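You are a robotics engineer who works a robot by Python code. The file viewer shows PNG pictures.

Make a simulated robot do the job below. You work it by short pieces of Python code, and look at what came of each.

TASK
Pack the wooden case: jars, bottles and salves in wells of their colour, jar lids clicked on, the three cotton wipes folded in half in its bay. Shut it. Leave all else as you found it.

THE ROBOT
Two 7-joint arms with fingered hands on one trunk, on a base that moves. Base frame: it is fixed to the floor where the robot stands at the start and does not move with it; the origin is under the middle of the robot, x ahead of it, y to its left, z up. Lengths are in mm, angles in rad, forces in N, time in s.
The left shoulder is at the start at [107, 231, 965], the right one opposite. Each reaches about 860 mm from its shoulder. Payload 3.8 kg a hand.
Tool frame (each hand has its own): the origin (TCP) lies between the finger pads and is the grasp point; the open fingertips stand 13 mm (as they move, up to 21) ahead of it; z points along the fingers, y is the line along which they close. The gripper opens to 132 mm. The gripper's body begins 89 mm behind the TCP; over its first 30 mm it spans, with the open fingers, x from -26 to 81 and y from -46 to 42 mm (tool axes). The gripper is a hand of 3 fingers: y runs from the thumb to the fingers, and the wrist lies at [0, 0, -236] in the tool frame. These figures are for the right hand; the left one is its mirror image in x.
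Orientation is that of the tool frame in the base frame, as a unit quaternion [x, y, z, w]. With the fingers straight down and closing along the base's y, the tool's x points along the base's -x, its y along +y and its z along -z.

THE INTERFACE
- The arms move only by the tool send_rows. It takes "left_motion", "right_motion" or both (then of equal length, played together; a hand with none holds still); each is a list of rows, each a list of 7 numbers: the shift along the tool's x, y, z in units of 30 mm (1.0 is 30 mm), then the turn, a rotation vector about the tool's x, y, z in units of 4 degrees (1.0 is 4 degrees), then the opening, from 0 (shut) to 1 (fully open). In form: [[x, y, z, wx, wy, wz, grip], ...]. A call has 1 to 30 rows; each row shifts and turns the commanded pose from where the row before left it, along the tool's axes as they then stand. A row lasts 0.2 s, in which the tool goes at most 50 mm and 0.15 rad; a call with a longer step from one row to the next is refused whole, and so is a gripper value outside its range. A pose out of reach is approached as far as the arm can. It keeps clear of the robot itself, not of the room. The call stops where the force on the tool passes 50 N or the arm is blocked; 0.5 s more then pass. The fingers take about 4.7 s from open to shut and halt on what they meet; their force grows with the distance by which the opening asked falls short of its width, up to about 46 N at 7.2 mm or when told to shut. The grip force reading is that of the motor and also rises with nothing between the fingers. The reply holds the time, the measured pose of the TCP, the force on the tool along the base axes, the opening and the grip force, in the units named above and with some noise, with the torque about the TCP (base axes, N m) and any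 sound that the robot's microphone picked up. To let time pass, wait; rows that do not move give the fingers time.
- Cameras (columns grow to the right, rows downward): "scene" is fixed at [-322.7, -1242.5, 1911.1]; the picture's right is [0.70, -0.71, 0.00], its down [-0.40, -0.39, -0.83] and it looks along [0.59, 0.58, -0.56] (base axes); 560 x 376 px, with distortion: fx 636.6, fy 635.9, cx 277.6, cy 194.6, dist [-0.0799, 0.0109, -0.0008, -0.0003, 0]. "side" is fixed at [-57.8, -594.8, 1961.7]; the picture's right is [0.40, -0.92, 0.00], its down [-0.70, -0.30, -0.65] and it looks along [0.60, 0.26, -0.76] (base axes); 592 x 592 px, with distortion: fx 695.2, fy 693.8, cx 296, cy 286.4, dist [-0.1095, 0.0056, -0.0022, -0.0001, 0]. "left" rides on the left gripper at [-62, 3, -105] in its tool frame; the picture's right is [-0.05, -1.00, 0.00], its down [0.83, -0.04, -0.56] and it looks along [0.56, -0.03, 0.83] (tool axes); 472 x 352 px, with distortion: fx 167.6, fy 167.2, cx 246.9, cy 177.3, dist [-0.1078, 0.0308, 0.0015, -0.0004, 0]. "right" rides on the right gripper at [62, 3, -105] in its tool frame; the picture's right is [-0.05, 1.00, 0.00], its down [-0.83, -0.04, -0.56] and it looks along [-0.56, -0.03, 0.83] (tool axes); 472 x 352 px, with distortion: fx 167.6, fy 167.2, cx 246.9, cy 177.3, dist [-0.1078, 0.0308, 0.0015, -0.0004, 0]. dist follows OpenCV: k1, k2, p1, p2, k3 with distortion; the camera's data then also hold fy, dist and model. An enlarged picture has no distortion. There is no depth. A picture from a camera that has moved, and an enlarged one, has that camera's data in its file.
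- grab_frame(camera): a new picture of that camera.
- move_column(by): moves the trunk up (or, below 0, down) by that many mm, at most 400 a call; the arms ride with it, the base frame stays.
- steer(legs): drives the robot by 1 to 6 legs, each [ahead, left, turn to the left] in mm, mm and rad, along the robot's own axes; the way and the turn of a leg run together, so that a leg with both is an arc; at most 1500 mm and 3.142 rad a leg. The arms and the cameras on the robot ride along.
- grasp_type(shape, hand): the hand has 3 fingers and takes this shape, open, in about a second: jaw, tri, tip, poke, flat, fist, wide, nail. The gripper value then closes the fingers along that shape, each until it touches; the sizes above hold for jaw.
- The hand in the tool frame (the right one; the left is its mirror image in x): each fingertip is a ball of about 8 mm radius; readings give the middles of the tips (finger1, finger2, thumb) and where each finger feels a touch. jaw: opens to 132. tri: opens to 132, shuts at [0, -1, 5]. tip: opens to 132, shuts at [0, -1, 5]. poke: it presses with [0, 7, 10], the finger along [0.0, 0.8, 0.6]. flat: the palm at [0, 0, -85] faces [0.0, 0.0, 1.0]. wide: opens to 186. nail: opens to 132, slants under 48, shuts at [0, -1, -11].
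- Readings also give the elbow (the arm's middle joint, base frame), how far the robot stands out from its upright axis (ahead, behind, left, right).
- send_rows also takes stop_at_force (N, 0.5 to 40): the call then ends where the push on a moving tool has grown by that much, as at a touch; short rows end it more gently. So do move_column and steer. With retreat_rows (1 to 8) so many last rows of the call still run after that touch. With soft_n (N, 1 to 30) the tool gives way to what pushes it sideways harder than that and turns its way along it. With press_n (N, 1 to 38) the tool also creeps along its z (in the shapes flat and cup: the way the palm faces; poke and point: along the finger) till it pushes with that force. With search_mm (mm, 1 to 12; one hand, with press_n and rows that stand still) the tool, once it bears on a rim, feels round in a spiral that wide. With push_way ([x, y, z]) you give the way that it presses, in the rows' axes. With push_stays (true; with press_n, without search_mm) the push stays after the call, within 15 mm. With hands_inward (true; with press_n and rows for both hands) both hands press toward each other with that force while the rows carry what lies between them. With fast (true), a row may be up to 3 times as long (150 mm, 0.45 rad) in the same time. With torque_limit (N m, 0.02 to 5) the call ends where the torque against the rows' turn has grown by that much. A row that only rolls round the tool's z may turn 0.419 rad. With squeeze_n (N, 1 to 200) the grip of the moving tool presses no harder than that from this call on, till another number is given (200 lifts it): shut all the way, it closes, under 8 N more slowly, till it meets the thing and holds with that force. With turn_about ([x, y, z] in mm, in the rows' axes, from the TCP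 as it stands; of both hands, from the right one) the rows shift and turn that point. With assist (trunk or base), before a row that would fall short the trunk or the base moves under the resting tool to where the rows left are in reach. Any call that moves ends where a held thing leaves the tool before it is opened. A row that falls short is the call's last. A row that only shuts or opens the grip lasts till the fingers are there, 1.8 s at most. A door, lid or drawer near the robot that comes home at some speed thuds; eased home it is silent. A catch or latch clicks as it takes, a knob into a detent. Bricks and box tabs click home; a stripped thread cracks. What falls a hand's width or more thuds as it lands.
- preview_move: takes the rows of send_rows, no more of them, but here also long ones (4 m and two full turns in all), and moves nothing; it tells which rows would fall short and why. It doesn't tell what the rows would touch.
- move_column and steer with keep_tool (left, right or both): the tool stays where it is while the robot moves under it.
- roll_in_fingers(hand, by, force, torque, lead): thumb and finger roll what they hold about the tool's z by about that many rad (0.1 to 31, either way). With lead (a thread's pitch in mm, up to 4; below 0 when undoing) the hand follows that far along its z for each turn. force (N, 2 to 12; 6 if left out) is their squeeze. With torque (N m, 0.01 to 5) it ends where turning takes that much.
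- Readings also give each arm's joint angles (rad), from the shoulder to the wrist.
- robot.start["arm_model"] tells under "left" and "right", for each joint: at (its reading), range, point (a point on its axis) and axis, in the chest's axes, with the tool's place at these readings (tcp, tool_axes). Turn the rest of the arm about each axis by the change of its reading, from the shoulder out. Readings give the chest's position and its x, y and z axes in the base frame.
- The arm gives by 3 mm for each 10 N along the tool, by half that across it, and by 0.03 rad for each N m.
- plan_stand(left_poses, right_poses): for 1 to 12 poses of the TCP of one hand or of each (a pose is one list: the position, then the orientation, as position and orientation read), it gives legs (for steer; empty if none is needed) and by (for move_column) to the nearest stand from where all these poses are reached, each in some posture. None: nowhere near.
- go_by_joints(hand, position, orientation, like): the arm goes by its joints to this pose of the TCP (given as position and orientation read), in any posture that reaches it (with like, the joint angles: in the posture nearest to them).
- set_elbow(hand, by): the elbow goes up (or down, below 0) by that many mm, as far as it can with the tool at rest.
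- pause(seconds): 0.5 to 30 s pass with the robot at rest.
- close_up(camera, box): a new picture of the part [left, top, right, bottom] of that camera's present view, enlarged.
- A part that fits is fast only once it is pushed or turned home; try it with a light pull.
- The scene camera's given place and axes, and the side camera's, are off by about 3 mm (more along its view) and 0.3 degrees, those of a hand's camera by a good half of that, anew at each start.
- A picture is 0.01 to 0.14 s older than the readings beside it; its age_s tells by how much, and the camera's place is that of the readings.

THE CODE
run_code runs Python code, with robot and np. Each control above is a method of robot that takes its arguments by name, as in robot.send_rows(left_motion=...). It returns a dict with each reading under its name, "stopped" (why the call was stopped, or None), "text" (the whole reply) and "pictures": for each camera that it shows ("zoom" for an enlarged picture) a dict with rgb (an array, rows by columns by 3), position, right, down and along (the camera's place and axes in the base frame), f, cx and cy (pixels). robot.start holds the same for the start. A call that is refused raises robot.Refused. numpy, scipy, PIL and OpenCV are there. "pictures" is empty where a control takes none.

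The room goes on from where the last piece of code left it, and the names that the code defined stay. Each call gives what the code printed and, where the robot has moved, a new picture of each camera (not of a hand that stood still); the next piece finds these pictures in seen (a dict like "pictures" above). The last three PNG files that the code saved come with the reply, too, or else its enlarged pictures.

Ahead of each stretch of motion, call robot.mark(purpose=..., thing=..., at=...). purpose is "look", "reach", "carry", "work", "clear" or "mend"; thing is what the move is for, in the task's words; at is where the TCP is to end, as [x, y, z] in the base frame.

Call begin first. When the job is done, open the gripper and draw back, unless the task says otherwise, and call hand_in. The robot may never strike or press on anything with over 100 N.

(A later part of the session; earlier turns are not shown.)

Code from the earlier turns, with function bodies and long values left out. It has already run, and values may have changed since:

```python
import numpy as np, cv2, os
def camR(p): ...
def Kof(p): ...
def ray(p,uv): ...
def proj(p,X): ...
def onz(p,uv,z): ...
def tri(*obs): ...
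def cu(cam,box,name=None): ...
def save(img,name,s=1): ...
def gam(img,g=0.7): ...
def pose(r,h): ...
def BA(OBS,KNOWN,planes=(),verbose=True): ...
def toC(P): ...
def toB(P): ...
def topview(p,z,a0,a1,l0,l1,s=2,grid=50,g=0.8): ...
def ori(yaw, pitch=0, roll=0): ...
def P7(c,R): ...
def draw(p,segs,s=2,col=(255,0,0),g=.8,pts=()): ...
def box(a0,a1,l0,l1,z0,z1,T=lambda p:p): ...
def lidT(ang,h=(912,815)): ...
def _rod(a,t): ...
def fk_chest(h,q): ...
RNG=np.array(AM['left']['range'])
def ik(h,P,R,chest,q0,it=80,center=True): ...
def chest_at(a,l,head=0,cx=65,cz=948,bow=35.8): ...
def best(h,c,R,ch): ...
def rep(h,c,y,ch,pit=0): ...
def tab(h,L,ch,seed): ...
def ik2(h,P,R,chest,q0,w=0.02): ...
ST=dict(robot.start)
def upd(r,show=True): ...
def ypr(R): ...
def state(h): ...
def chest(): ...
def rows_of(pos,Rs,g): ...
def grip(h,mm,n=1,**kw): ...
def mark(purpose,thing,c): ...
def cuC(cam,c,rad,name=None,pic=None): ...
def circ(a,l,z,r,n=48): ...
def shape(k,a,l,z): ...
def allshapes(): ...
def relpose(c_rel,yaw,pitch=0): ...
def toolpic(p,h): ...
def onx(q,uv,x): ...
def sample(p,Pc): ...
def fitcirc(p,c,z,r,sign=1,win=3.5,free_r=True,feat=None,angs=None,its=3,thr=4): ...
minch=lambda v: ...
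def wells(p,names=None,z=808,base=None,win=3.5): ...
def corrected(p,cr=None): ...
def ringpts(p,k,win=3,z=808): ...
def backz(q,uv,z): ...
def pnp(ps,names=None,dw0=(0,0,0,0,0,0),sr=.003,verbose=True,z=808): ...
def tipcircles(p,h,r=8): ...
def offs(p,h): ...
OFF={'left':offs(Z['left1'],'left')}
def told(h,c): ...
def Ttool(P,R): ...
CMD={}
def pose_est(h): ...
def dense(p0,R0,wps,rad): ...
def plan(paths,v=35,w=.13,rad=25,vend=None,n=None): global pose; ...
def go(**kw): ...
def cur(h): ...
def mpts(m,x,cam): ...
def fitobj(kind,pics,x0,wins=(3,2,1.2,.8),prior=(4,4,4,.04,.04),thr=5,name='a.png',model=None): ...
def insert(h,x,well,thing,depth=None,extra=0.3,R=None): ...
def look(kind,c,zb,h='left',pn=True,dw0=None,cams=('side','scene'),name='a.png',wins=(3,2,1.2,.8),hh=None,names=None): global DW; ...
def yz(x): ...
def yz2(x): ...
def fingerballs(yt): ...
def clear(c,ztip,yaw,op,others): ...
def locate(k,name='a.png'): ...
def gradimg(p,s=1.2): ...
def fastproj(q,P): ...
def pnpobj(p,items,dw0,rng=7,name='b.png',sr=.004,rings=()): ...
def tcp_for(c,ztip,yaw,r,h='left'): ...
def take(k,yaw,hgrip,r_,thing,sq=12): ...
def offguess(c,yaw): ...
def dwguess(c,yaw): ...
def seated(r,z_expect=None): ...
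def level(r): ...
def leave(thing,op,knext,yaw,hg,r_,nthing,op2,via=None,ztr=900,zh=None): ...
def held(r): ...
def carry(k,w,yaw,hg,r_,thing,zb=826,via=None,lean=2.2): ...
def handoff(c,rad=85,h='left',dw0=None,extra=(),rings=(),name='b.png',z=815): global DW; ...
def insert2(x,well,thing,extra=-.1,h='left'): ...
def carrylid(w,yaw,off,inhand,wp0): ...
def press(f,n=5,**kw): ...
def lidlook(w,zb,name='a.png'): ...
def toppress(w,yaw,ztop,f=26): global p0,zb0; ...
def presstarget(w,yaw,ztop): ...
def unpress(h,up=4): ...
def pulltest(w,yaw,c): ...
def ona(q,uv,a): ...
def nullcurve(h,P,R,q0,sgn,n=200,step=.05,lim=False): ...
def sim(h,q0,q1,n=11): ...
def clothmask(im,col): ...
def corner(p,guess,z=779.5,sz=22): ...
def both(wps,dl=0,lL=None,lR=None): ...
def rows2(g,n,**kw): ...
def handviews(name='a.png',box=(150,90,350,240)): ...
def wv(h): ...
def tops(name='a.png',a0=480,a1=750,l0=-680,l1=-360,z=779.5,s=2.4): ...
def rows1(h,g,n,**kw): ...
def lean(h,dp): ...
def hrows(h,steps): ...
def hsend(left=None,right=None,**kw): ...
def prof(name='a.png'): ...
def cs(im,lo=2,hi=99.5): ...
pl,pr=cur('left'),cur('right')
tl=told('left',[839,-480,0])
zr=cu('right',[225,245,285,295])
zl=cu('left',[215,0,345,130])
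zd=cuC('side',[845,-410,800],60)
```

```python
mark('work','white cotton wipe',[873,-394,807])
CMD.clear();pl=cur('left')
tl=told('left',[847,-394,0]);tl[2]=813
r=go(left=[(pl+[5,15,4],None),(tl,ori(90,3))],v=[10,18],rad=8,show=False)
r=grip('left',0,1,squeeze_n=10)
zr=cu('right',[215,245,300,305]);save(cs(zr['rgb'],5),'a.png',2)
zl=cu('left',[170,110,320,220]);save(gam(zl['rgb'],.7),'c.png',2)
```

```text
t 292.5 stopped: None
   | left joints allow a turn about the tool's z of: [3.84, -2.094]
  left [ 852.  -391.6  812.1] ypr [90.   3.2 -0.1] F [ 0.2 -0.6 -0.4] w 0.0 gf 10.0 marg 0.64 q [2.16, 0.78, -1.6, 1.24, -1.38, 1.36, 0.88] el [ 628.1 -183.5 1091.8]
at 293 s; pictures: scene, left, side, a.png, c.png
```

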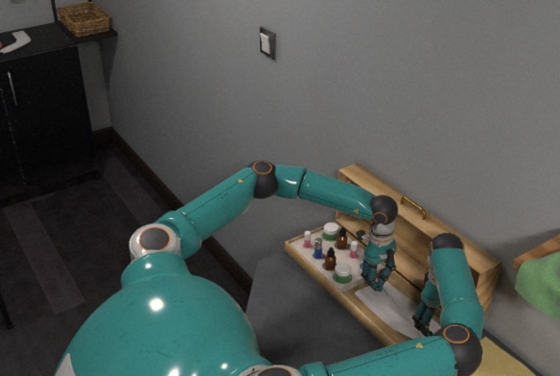

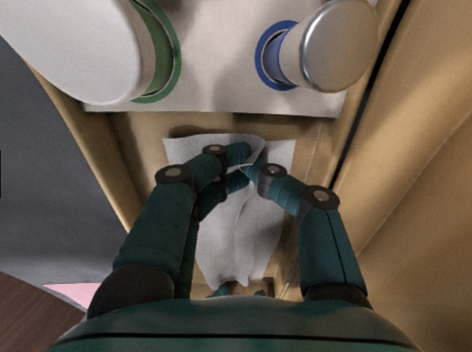

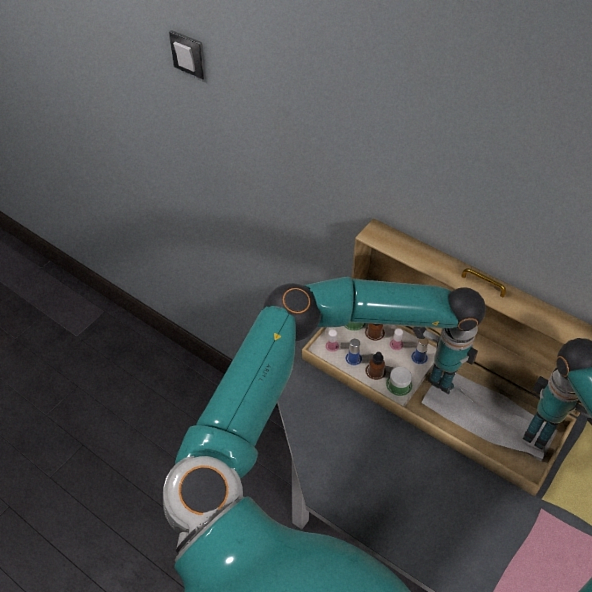

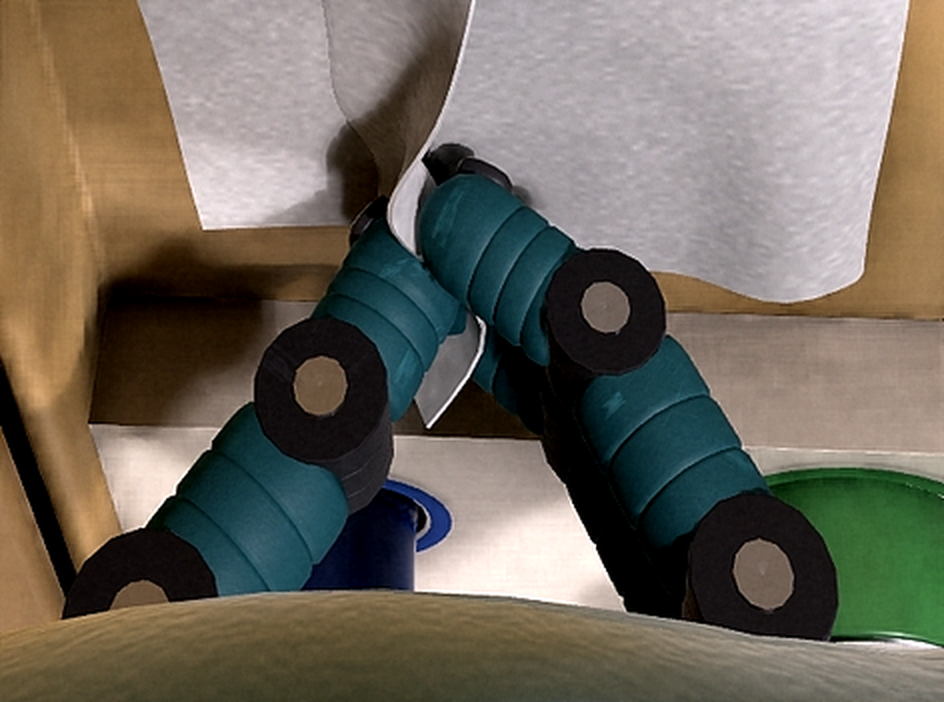

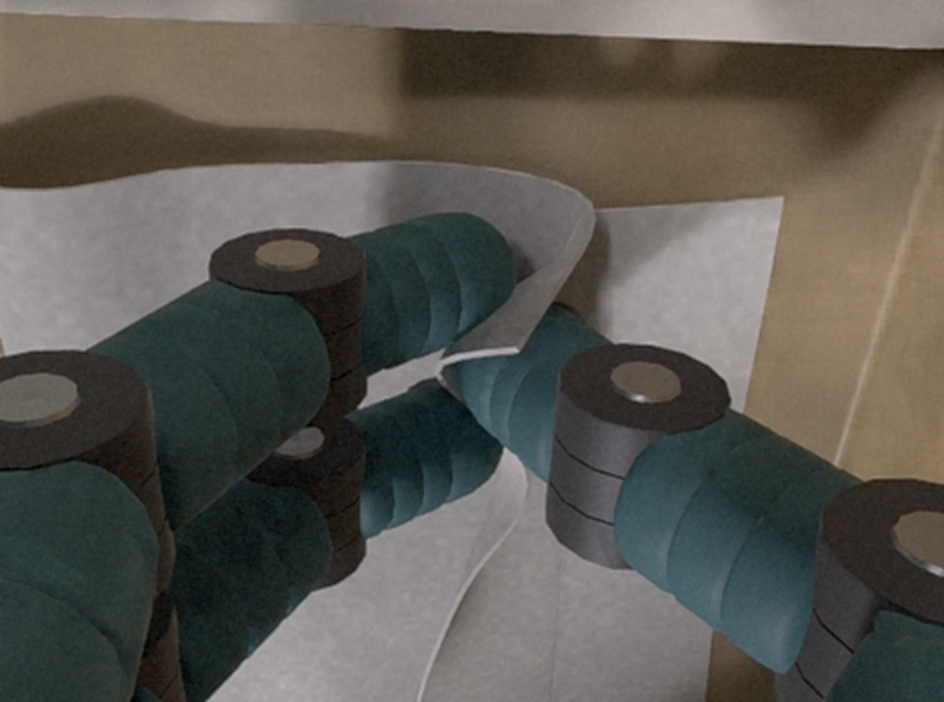

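```python
r=hsend(left=[(5,0,5,0,0),(7,0,3,0,0),(7,0,-1,0,0),(6,0,-3,0,0)])
zd=cuC('side',[845,-490,800],125)
zr=cu('right',[200,170,300,295]);zr['cam']='right';zr['dw']=np.r_[OFF['right'],0,0,0]
zl=cu('left',[180,130,280,290]);zl['cam']='left';zl['dw']=np.r_[OFF['left'],0,0,0]
save(np.vstack([cs(topview(q,800,815,895,-620,-380,5,grid=10,g=1.0),20) for q in(zd,zl,zr)]),'a.png')
save(np.hstack([cs(zl['rgb'],15),cs(zr['rgb'],15)]),'b.png',1.8)
```

```text
t 293.8 stopped: None
   | left joints allow a turn about the tool's z of: [3.665, -2.269]
  left [ 877.  -391.6  816.4] ypr [90.   3.2 -0.1] F [-0.2 -0.1 -0.4] w 0.0 gf 9.9 marg 0.62 q [2.15, 0.71, -1.59, 1.06, -1.37, 1.39, 0.78] el [ 632.8 -204.1 1085.9]
  right [ 847.7 -595.1  832.1] ypr [90.2  3.9 -0.2] F [-0.1 -0.4 -0.4] w 34.5 gf 0.1 marg 0.51 q [2.06, 0.86, -1.39, 1.33, 1.62, -1.5, -2.2] el [ 631.5 -816.9 1075. ]
at 294 s; pictures: scene, left, side, a.png, b.png
```

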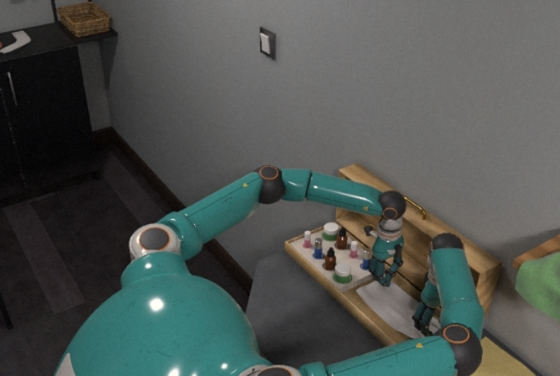

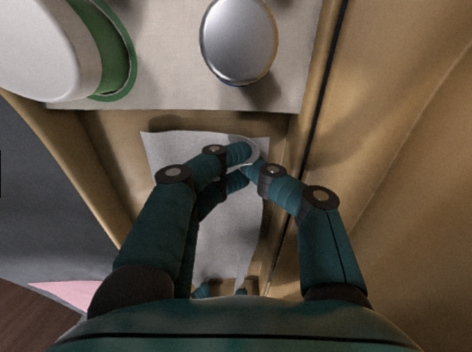

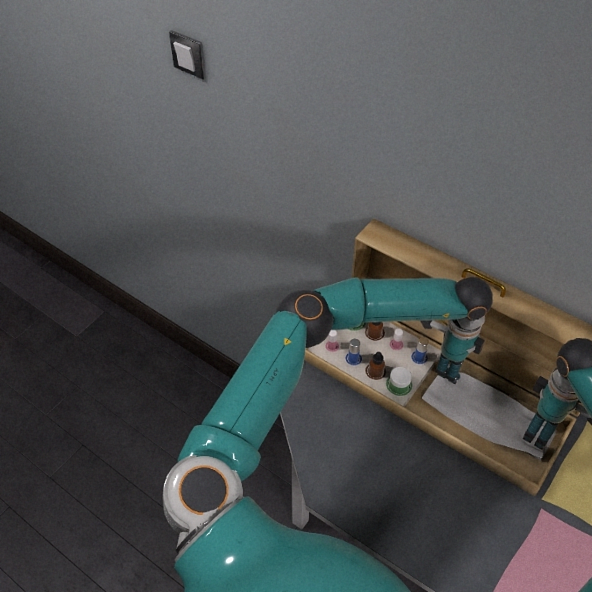

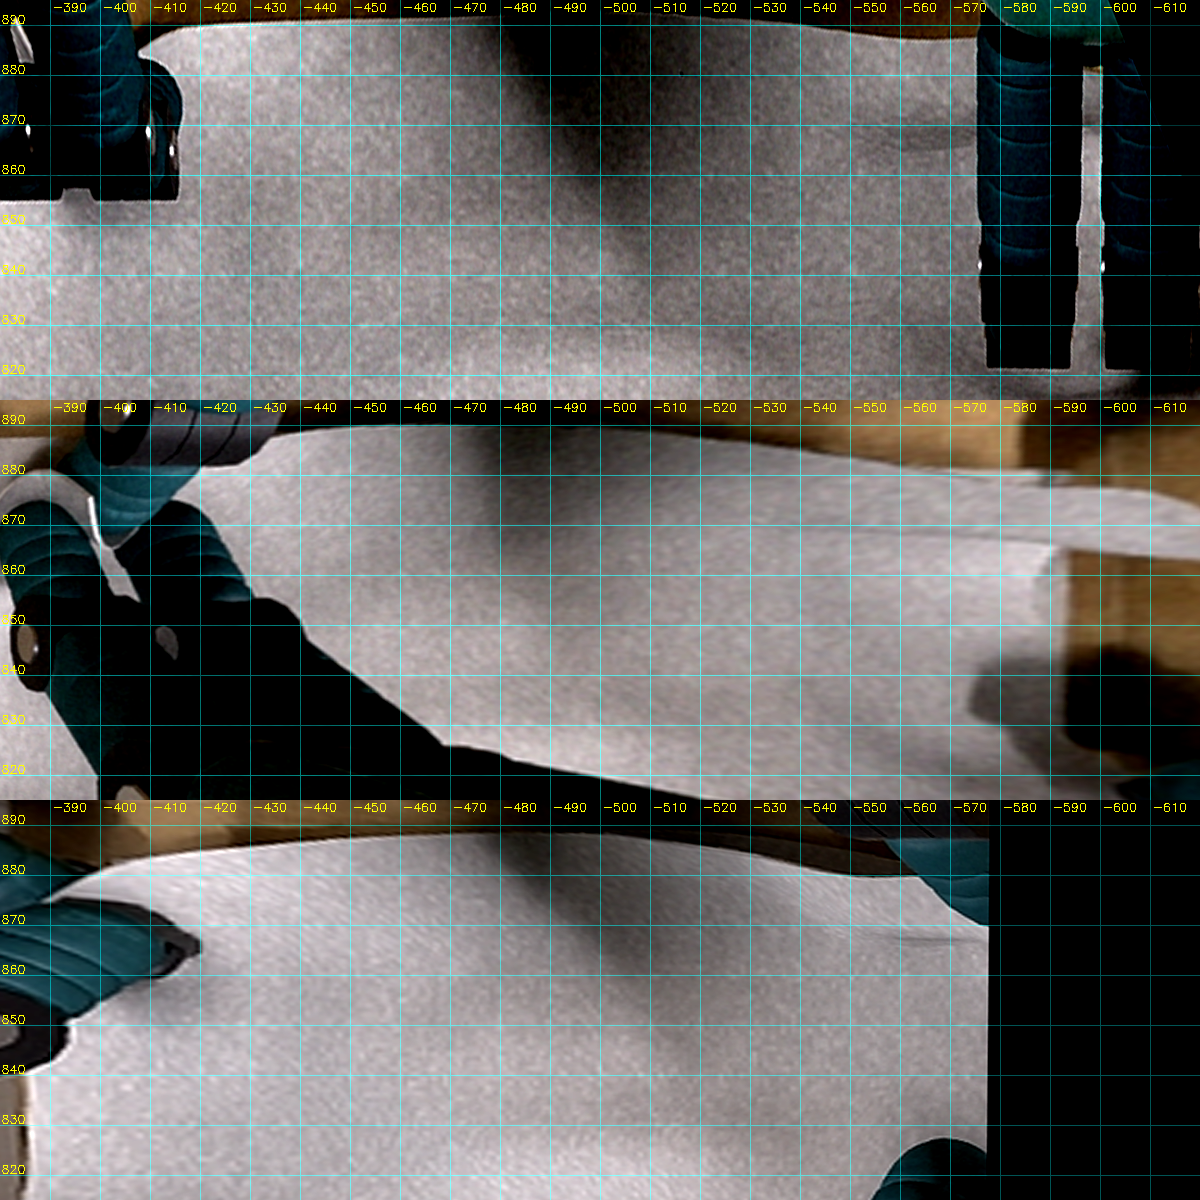

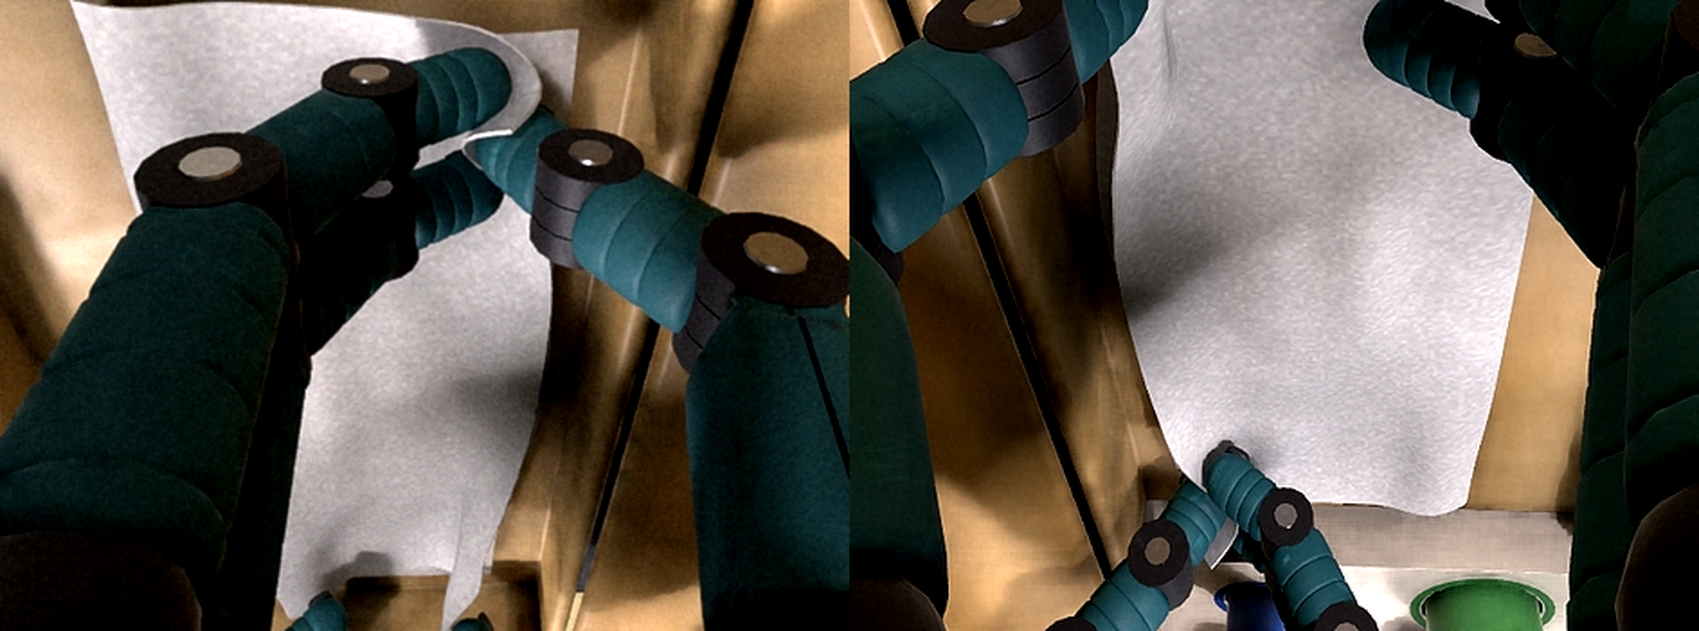

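```python
prof('a.png');handviews('c.png',(150,90,350,240))
```

```text
at 294 s; pictures: a.png, c.png
```

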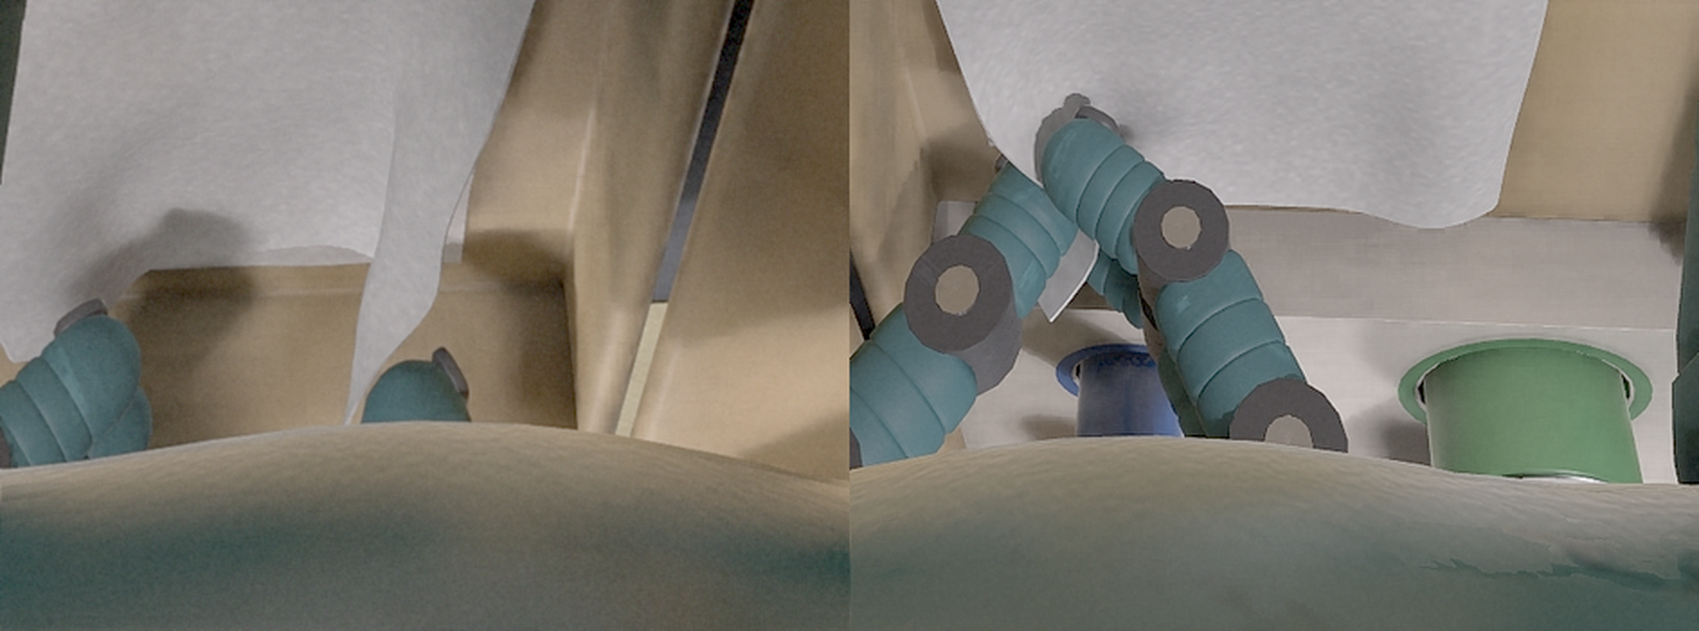

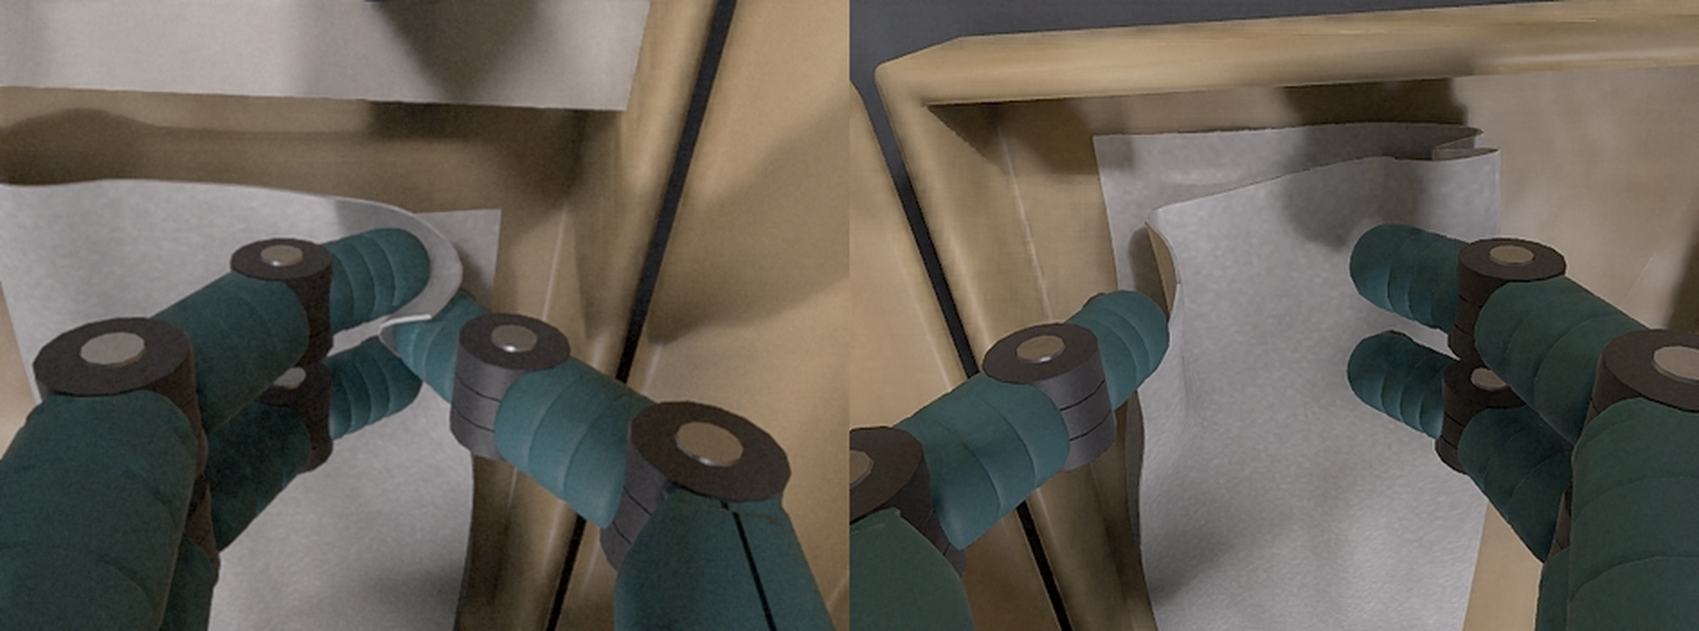

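```python
mark('clear','white cotton wipe',[850,-495,880])
stR=[(3,0,8,2,34),(2,0,12,2,34),(0,0,12,2,34),(-3,0,10,2,34),(-4,0,6,1,34),(-3,0,4,1,34),(0,0,0,0,34),(0,0,0,0,34),(0,0,0,0,34),(0,0,0,0,34)]
stL=[(0,0,0,0,0),(0,0,0,0,0),(0,0,0,0,18),(0,0,0,0,18),(0,0,0,0,18),(1,0,6,1,18),(0,0,12,3,18),(-6,0,18,3,26),(-10,0,18,3,34),(-8,0,12,2,34)]
r=hsend(left=stL,right=stR)
z2=cuC('side',[825,-500,800],170);save(gam(z2['rgb'],.7),'b.png',1.6)
tops('a.png',730,930,-660,-350,790,2.4)
```

```text
t 296.3 stopped: None
   | left joints allow a turn about the tool's z of: [4.014, -1.92]
   | right joints allow a turn about the tool's z of: [5.061, -0.873]
  left [ 853.7 -391.2  882.1] ypr [90.  15.  -0.1] F [ 0.4 -0.5 -0.4] w 34.5 gf 0.1 marg 0.67 q [2.3, 0.9, -1.62, 1.48, -1.49, 1.31, 1.05] el [ 609.6 -155.8 1139. ]
  right [ 842.5 -595.9  883.9] ypr [90.  13.9 -0.1] F [ 0.1 -0.6 -0.7] w 34.5 gf 0.0 marg 0.54 q [2.14, 0.97, -1.38, 1.55, 1.54, -1.46, -2.06] el [ 617.8 -843.5 1106. ]
at 296 s; pictures: scene, right, left, side, b.png, a.png
```

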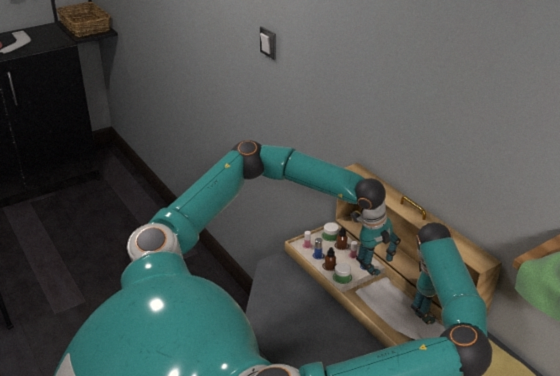

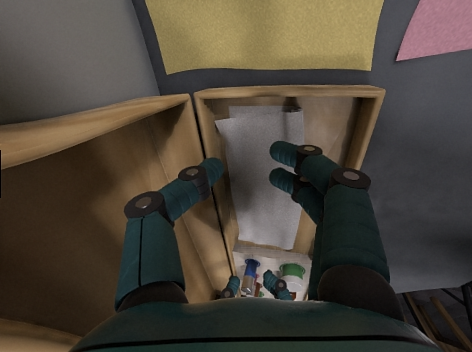

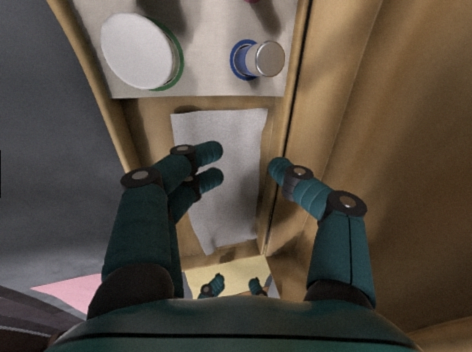

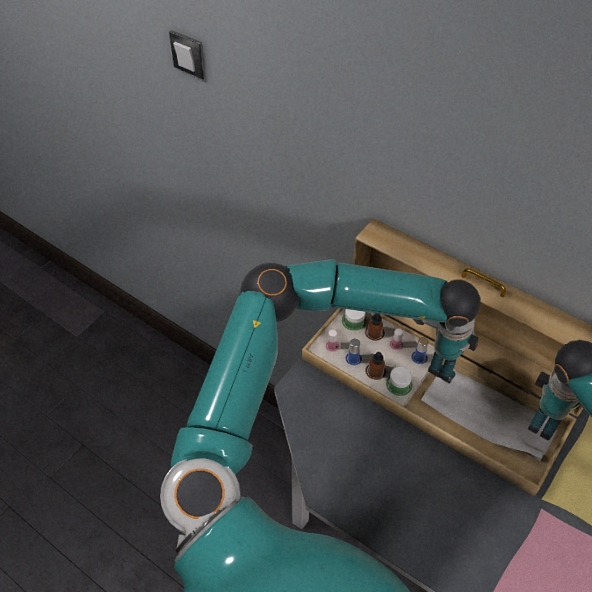

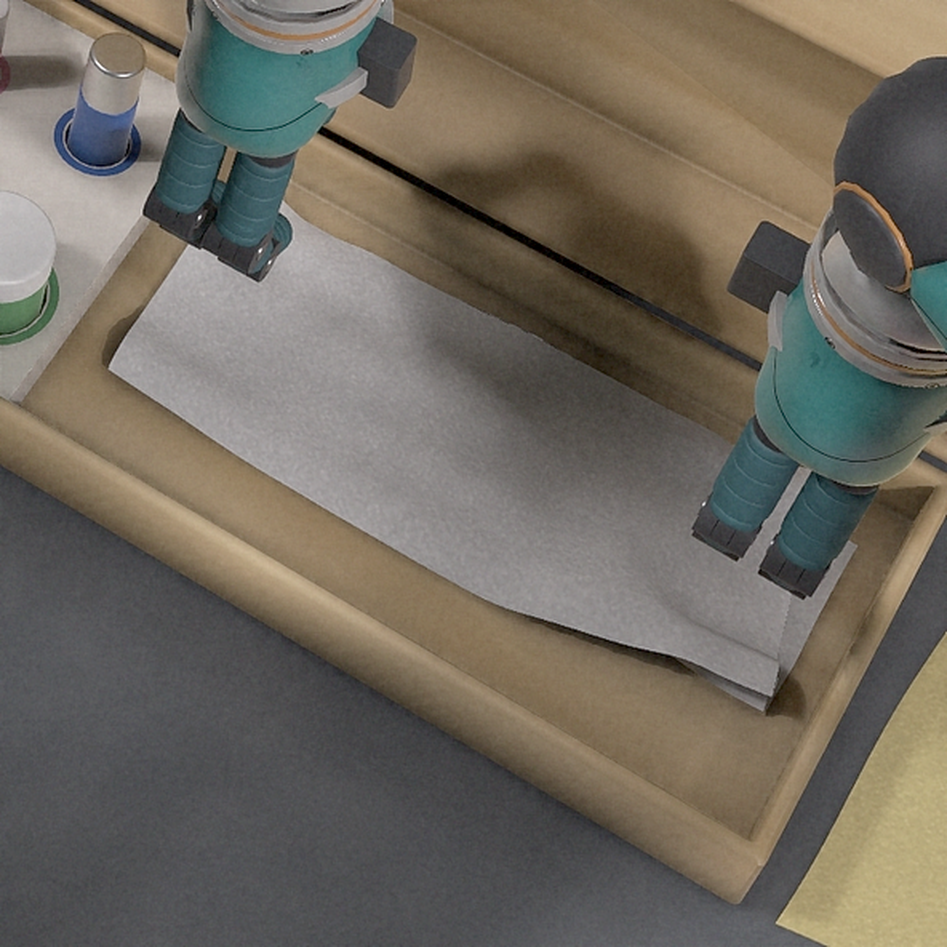

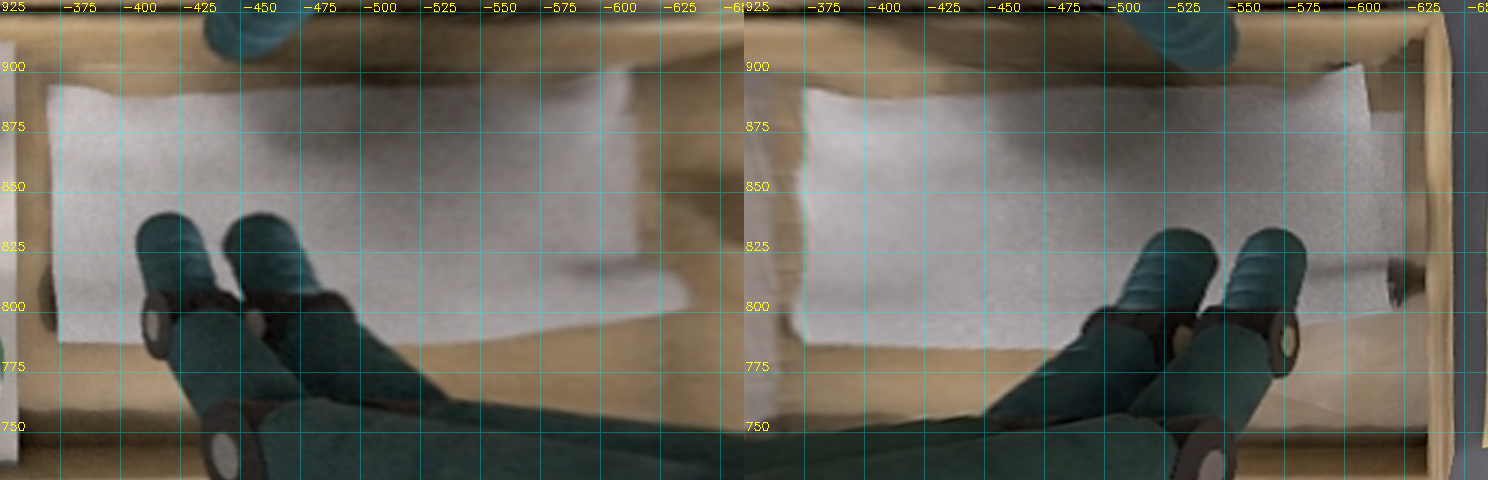

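```python
print(RNG.round(2))
pd=robot.grab_frame(camera='side')['pictures']['side'];pd['cam']='side'
save(np.hstack([topview(wv('right'),779.5,470,1000,-960,-630,1.6,grid=50),topview(pd,779.5,470,1000,-960,-630,1.6,grid=50)]),'a.png')
```

```text
[[-1.1  3. ]
 [-0.4  2.6]
 [-2.6  2.6]
 [ 0.   2.5]
 [-2.9  2.9]
 [-2.   2. ]
 [-3.   3. ]]
at 296 s; pictures: a.png
```

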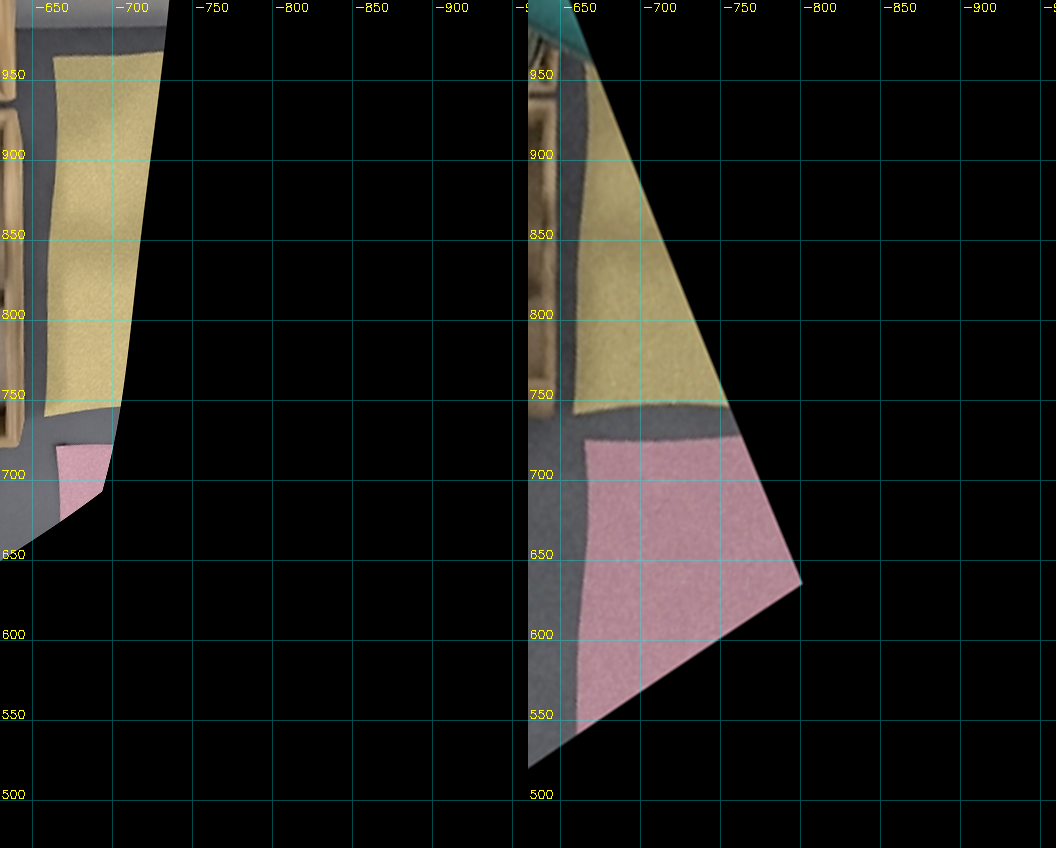

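```python
qL=np.array(ST['left_joint angles']);qR=np.array(ST['right_joint angles'])
P={'pink':((532,-686,795,1.4),(532,-896,795,1.4)),'pinkup':((600,-686,1020,12),(600,-896,1020,12)),'yel':((776,-684,795,1.4),(776,-894,795,1.4)),
   'back':((878,-398,1008,30),(878,-600,1008,30)),'end':((873,-398,808,3),(845,-600,810,0))}
def ev(a,l,head=1.0,keys=None):
    ch_=chest_at(a,l,head,cx=46.5,cz=1041,bow=29.7);out={}
    for k,(pl,pr) in P.items():
        if keys and k not in keys: continue
        o=[]
        for h,p,q0 in(('left',pl,qL),('right',pr,qR)):
            q,e,m,el=ik2(h,toB(p[:3]),ori(90,p[3]),ch_,q0);o.append((round(e,1),round(m,2),round(q[3],2)))
        out[k]=o
    return out
print(chest()[0],chest_at(225,-491,1.0,46.5,1041,29.7)[0])
for a,l in[(225,-491),(225,-600),(200,-600),(175,-600),(200,-650),(175,-650),(225,-650),(200,-560)]:
    print(a,l,ev(a,l))
```

```text
[ 158.7 -538.5 1039.5] [ 158.  -537.6 1041. ]
225 -491 {'pink': [(np.float64(0.0), np.float64(0.5), np.float64(1.58)), (np.float64(0.1), np.float64(0.07), np.float64(2.45))], 'pinkup': [(np.float64(0.0), np.float64(0.31), np.float64(1.32)), (np.float64(0.0), np.float64(0.35), np.float64(2.13))], 'yel': [(np.float64(2.9), np.float64(0.17), np.float64(0.21)), (np.float64(0.0), np.float64(0.32), np.float64(1.58))], 'back': [(np.float64(0.0), np.float64(0.57), np.float64(1.5)), (np.float64(0.0), np.float64(0.5), np.float64(1.56))], 'end': [(np.float64(0.0), np.float64(0.65), np.float64(1.07)), (np.float64(0.0), np.float64(0.54), np.float64(1.26))]}
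225 -600 {'pink': [(np.float64(0.0), np.float64(0.51), np.float64(2.0)), (np.float64(0.1), np.float64(0.0), np.float64(2.51))], 'pinkup': [(np.float64(0.0), np.float64(0.36), np.float64(1.75)), (np.float64(0.0), np.float64(0.23), np.float64(2.29))], 'yel': [(np.float64(0.0), np.float64(0.62), np.float64(1.12)), (np.float64(0.0), np.float64(0.62), np.float64(1.71))], 'back': [(np.float64(0.0), np.float64(0.62), np.float64(1.6)), (np.float64(0.0), np.float64(0.52), np.float64(1.36))], 'end': [(np.float64(0.0), np.float64(0.67), np.float64(1.19)), (np.float64(0.0), np.float64(0.54), np.float64(1.01))]}
200 -600 {'pink': [(np.float64(0.0), np.float64(0.57), np.float64(1.94)), (np.float64(0.1), np.float64(0.01), np.float64(2.5))], 'pinkup': [(np.float64(0.0), np.float64(0.36), np.float64(1.68)), (np.float64(0.0), np.float64(0.28), np.float64(2.22))], 'yel': [(np.float64(0.0), np.float64(0.61), np.float64(0.96)), (np.float64(0.0), np.float64(0.56), np.float64(1.59))], 'back': [(np.float64(0.0), np.float64(0.64), np.float64(1.48)), (np.float64(0.0), np.float64(0.52), np.float64(1.23))], 'end': [(np.float64(0.0), np.float64(0.65), np.float64(1.0)), (np.float64(0.0), np.float64(0.55), np.float64(0.8))]}
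175 -600 {'pink': [(np.float64(0.0), np.float64(0.63), np.float64(1.88)), (np.float64(0.0), np.float64(0.09), np.float64(2.43))], 'pinkup': [(np.float64(0.0), np.float64(0.37), np.float64(1.61)), (np.float64(0.0), np.float64(0.29), np.float64(2.15))], 'yel': [(np.float64(0.0), np.float64(0.59), np.float64(0.75)), (np.float64(0.0), np.float64(0.5), np.float64(1.46))], 'back': [(np.float64(0.0), np.float64(0.64), np.float64(1.34)), (np.float64(0.0), np.float64(0.43), np.float64(1.07))], 'end': [(np.float64(0.0), np.float64(0.63), np.float64(0.77)), (np.float64(0.0), np.float64(0.42), np.float64(0.45))]}
200 -650 {'pink': [(np.float64(0.0), np.float64(0.41), np.float64(2.1)), (np.float64(9.1), np.float64(0.0), np.float64(2.51))], 'pinkup': [(np.float64(0.0), np.float64(0.38), np.float64(1.84)), (np.float64(0.0), np.float64(0.26), np.float64(2.25))], 'yel': [(np.float64(0.0), np.float64(0.64), np.float64(1.16)), (np.float64(0.0), np.float64(0.63), np.float64(1.61))], 'back': [(np.float64(0.0), np.float64(0.63), np.float64(1.48)), (np.float64(0.0), np.float64(0.49), np.float64(1.06))], 'end': [(np.float64(0.0), np.float64(0.65), np.float64(1.01)), (np.float64(0.0), np.float64(0.46), np.float64(0.5))]}
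175 -650 {'pink': [(np.float64(0.0), np.float64(0.48), np.float64(2.03)), (np.float64(0.1), np.float64(0.04), np.float64(2.47))], 'pinkup': [(np.float64(0.0), np.float64(0.39), np.float64(1.76)), (np.float64(0.0), np.float64(0.32), np.float64(2.17))], 'yel': [(np.float64(0.0), np.float64(0.66), np.float64(1.0)), (np.float64(0.0), np.float64(0.61), np.float64(1.48))], 'back': [(np.float64(0.0), np.float64(0.64), np.float64(1.35)), (np.float64(0.0), np.float64(0.43), np.float64(0.89))], 'end': [(np.float64(0.0), np.float64(0.63), np.float64(0.78)), (np.float64(16.6), np.float64(0.16), np.float64(0.19))]}
225 -650 {'pink': [(np.float64(0.0), np.float64(0.35), np.float64(2.16)), (np.float64(36.4), np.float64(0.0), np.float64(2.51))], 'pinkup': [(np.float64(0.0), np.float64(0.37), np.float64(1.9)), (np.float64(0.0), np.float64(0.19), np.float64(2.32))], 'yel': [(np.float64(0.0), np.float64(0.66), np.float64(1.3)), (np.float64(0.0), np.float64(0.65), np.float64(1.73))], 'back': [(np.float64(0.0), np.float64(0.63), np.float64(1.6)), (np.float64(0.0), np.float64(0.47), np.float64(1.21))], 'end': [(np.float64(0.0), np.float64(0.67), np.float64(1.19)), (np.float64(0.0), np.float64(0.54), np.float64(0.81))]}
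200 -560 {'pink': [(np.float64(0.0), np.float64(0.67), np.float64(1.8)), (np.float64(0.1), np.float64(0.05), np.float64(2.46))], 'pinkup': [(np.float64(0.0), np.float64(0.35), np.float64(1.54)), (np.float64(0.0), np.float64(0.39), np.float64(2.12))], 'yel': [(np.float64(0.0), np.float64(0.55), np.float64(0.73)), (np.float64(0.0), np.float64(0.46), np.float64(1.56))], 'back': [(np.float64(0.0), np.float64(0.62), np.float64(1.46)), (np.float64(0.0), np.float64(0.52), np.float64(1.32))], 'end': [(np.float64(0.0), np.float64(0.63), np.float64(0.97)), (np.float64(0.0), np.float64(0.55), np.float64(0.94))]}
at 296 s; pictures: none, as the robot has not moved
```

```python
def fmt(o): return {k:[tuple(float(x) for x in y) for y in v] for k,v in o.items()}
for a,l,hd in[(180,-555,1),(185,-575,1),(170,-560,1),(180,-555,-5),(180,-555,6)]:
    print(a,l,hd,fmt(ev(a,l,hd)))
print(ST['robot x, y, heading'],toC([*ST['robot x, y, heading'][:2],0]))
```

```text
180 -555 1 {'pink': [(0.0, 0.61, 1.73), (0.0, 0.13, 2.38)], 'pinkup': [(0.0, 0.35, 1.46), (0.0, 0.27, 2.12)], 'yel': [(0.1, 0.37, 0.4), (0.0, 0.4, 1.45)], 'back': [(0.0, 0.62, 1.34), (0.0, 0.45, 1.22)], 'end': [(0.0, 0.62, 0.78), (0.0, 0.54, 0.77)]}
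185 -575 1 {'pink': [(0.0, 0.68, 1.82), (0.0, 0.16, 2.36)], 'pinkup': [(0.0, 0.36, 1.56), (0.0, 0.27, 2.16)], 'yel': [(0.0, 0.57, 0.69), (0.0, 0.46, 1.49)], 'back': [(0.0, 0.63, 1.39), (0.0, 0.47, 1.2)], 'end': [(0.0, 0.63, 0.85), (0.0, 0.52, 0.74)]}
170 -560 1 {'pink': [(0.0, 0.61, 1.72), (0.0, 0.17, 2.34)], 'pinkup': [(0.0, 0.36, 1.45), (0.0, 0.28, 2.09)], 'yel': [(2.0, 0.18, 0.21), (0.0, 0.39, 1.4)], 'back': [(0.0, 0.63, 1.29), (0.0, 0.46, 1.15)], 'end': [(0.0, 0.6, 0.66), (0.0, 0.49, 0.62)]}
180 -555 -5 {'pink': [(0.0, 0.62, 1.83), (0.0, 0.18, 2.33)], 'pinkup': [(0.0, 0.36, 1.57), (0.0, 0.32, 2.05)], 'yel': [(0.0, 0.59, 0.81), (0.0, 0.36, 1.32)], 'back': [(0.0, 0.62, 1.48), (0.0, 0.51, 1.05)], 'end': [(0.0, 0.65, 1.01), (1.0, 0.2, 0.23)]}
180 -555 6 {'pink': [(0.0, 0.63, 1.65), (0.1, 0.06, 2.46)], 'pinkup': [(0.0, 0.34, 1.37), (0.0, 0.3, 2.15)], 'yel': [(19.3, 0.16, 0.19), (0.0, 0.42, 1.54)], 'back': [(0.0, 0.61, 1.22), (0.0, 0.54, 1.35)], 'end': [(0.0, 0.41, 0.44), (0.0, 0.52, 0.98)]}
[112.2, -528.8, -0.203] [ 224.9 -491.6    0. ]
at 296 s; pictures: none, as the robot has not moved
```

```python
mark('reach','pink cotton wipe',[532,-790,795])
r=robot.steer(legs=[[-41,-79,0]]);upd(r);CMD.clear()
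print(toC([*ST['robot x, y, heading'][:2],0]),ST['robot x, y, heading'][2])
OFF['left']=np.array([-5.5,-2.,-2.2]);OFF['right']=np.array([-3.3,-2.,-2.])
L=[(told('left',[680,-590,890]),ori(90,6)),(told('left',[534,-688,850]),ori(90,1.4))]
R_=[(told('right',[680,-800,890]),ori(90,6)),(told('right',[534,-894,850]),ori(90,1.4))]
go(left=L,right=R_,gl=36,gr=36,v=38,rad=60,preview=True)
```

```text
t 297.9 stopped: None
  left [ 813.7 -471.2  882.2] ypr [89.9 14.9 -0.2] F [ 0.1 -0.5 -0.5] w 34.7 gf 0.1 marg 0.67 q [2.29, 0.9, -1.62, 1.47, -1.48, 1.31, 1.04] el [ 570.  -235.2 1138.9]
  right [ 801.7 -675.7  884.2] ypr [89.9 13.9 -0.1] F [ 0.2 -0.4 -0.5] w 34.5 gf 0.0 marg 0.54 q [2.14, 0.96, -1.38, 1.55, 1.54, -1.46, -2.06] el [ 577.1 -922.4 1105.9]
[ 184.5 -571.9    0. ] -0.205
11 rows; every row is in reach
left fingertips at the last pose, as now bent (base frame): [[355.0, -770.0, 847.0], [350.0, -793.0, 847.0], [403.0, -792.0, 849.0]]
right fingertips at the last pose, as now bent (base frame): [[303.0, -994.0, 846.0], [308.0, -970.0, 846.0], [355.0, -993.0, 848.0]]
at 298 s; pictures: scene, right, left, side
```

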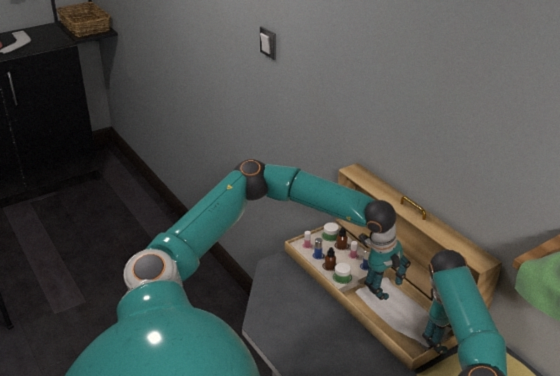

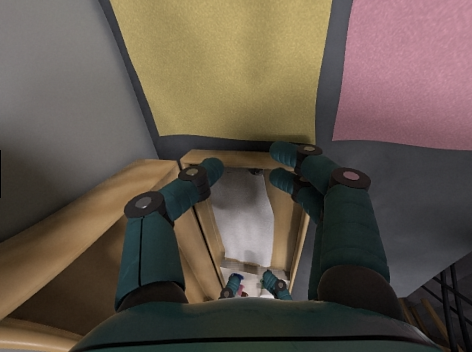

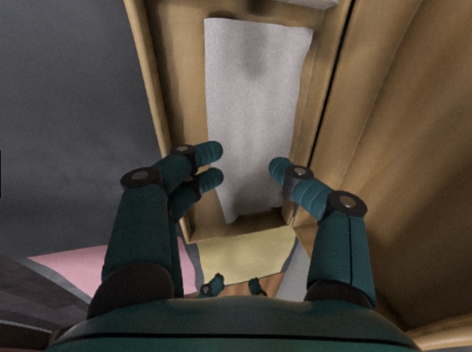

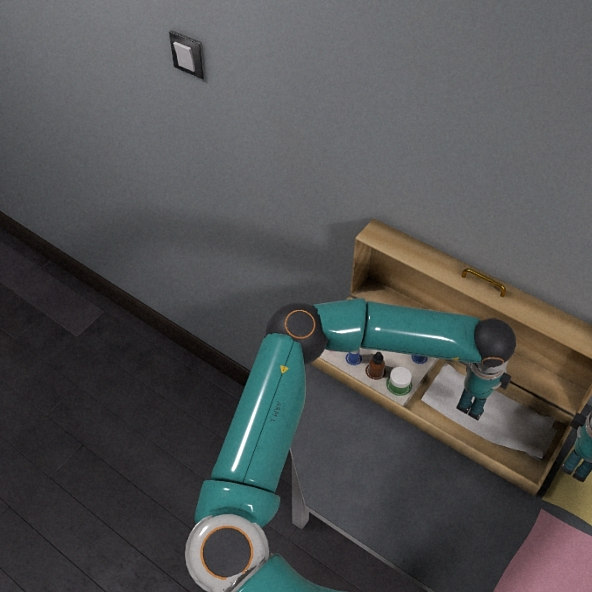

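```python
L=[(told('left',[680,-590,885]),ori(90,6)),(told('left',[534,-688,835]),ori(90,1.4))]
R_=[(told('right',[680,-800,885]),ori(90,6)),(told('right',[534,-894,835]),ori(90,1.4))]
r=go(left=L,right=R_,gl=36,gr=36,v=36,rad=60)
tops('a.png',470,640,-945,-640,780,2.8)
```

```text
t 300.8 stopped: None
   | left joints allow a turn about the tool's z of: [4.887, -1.222]
   | right joints allow a turn about the tool's z of: [5.061, -0.698]
  left [ 539.  -685.7  837.1] ypr [90.3  1.5  0.1] F [-0.  -0.3 -0.1] w 36.0 gf 0.0 marg 0.56 q [2.41, 0.41, -1.55, 1.79, -1.33, 1.31, 1.84] el [ 578.2 -399.6 1145.9]
  right [ 537.3 -891.5  836.9] ypr [90.   1.6  0. ] F [ 0.2 -0.1 -0.2] w 36.0 gf 0.1 marg 0.06 q [1.92, 1.96, -1.4, 2.46, 1.73, -1.35, -2.19] el [  336.3 -1111.4  1129.9]
at 301 s; pictures: scene, right, left, side, a.png
```

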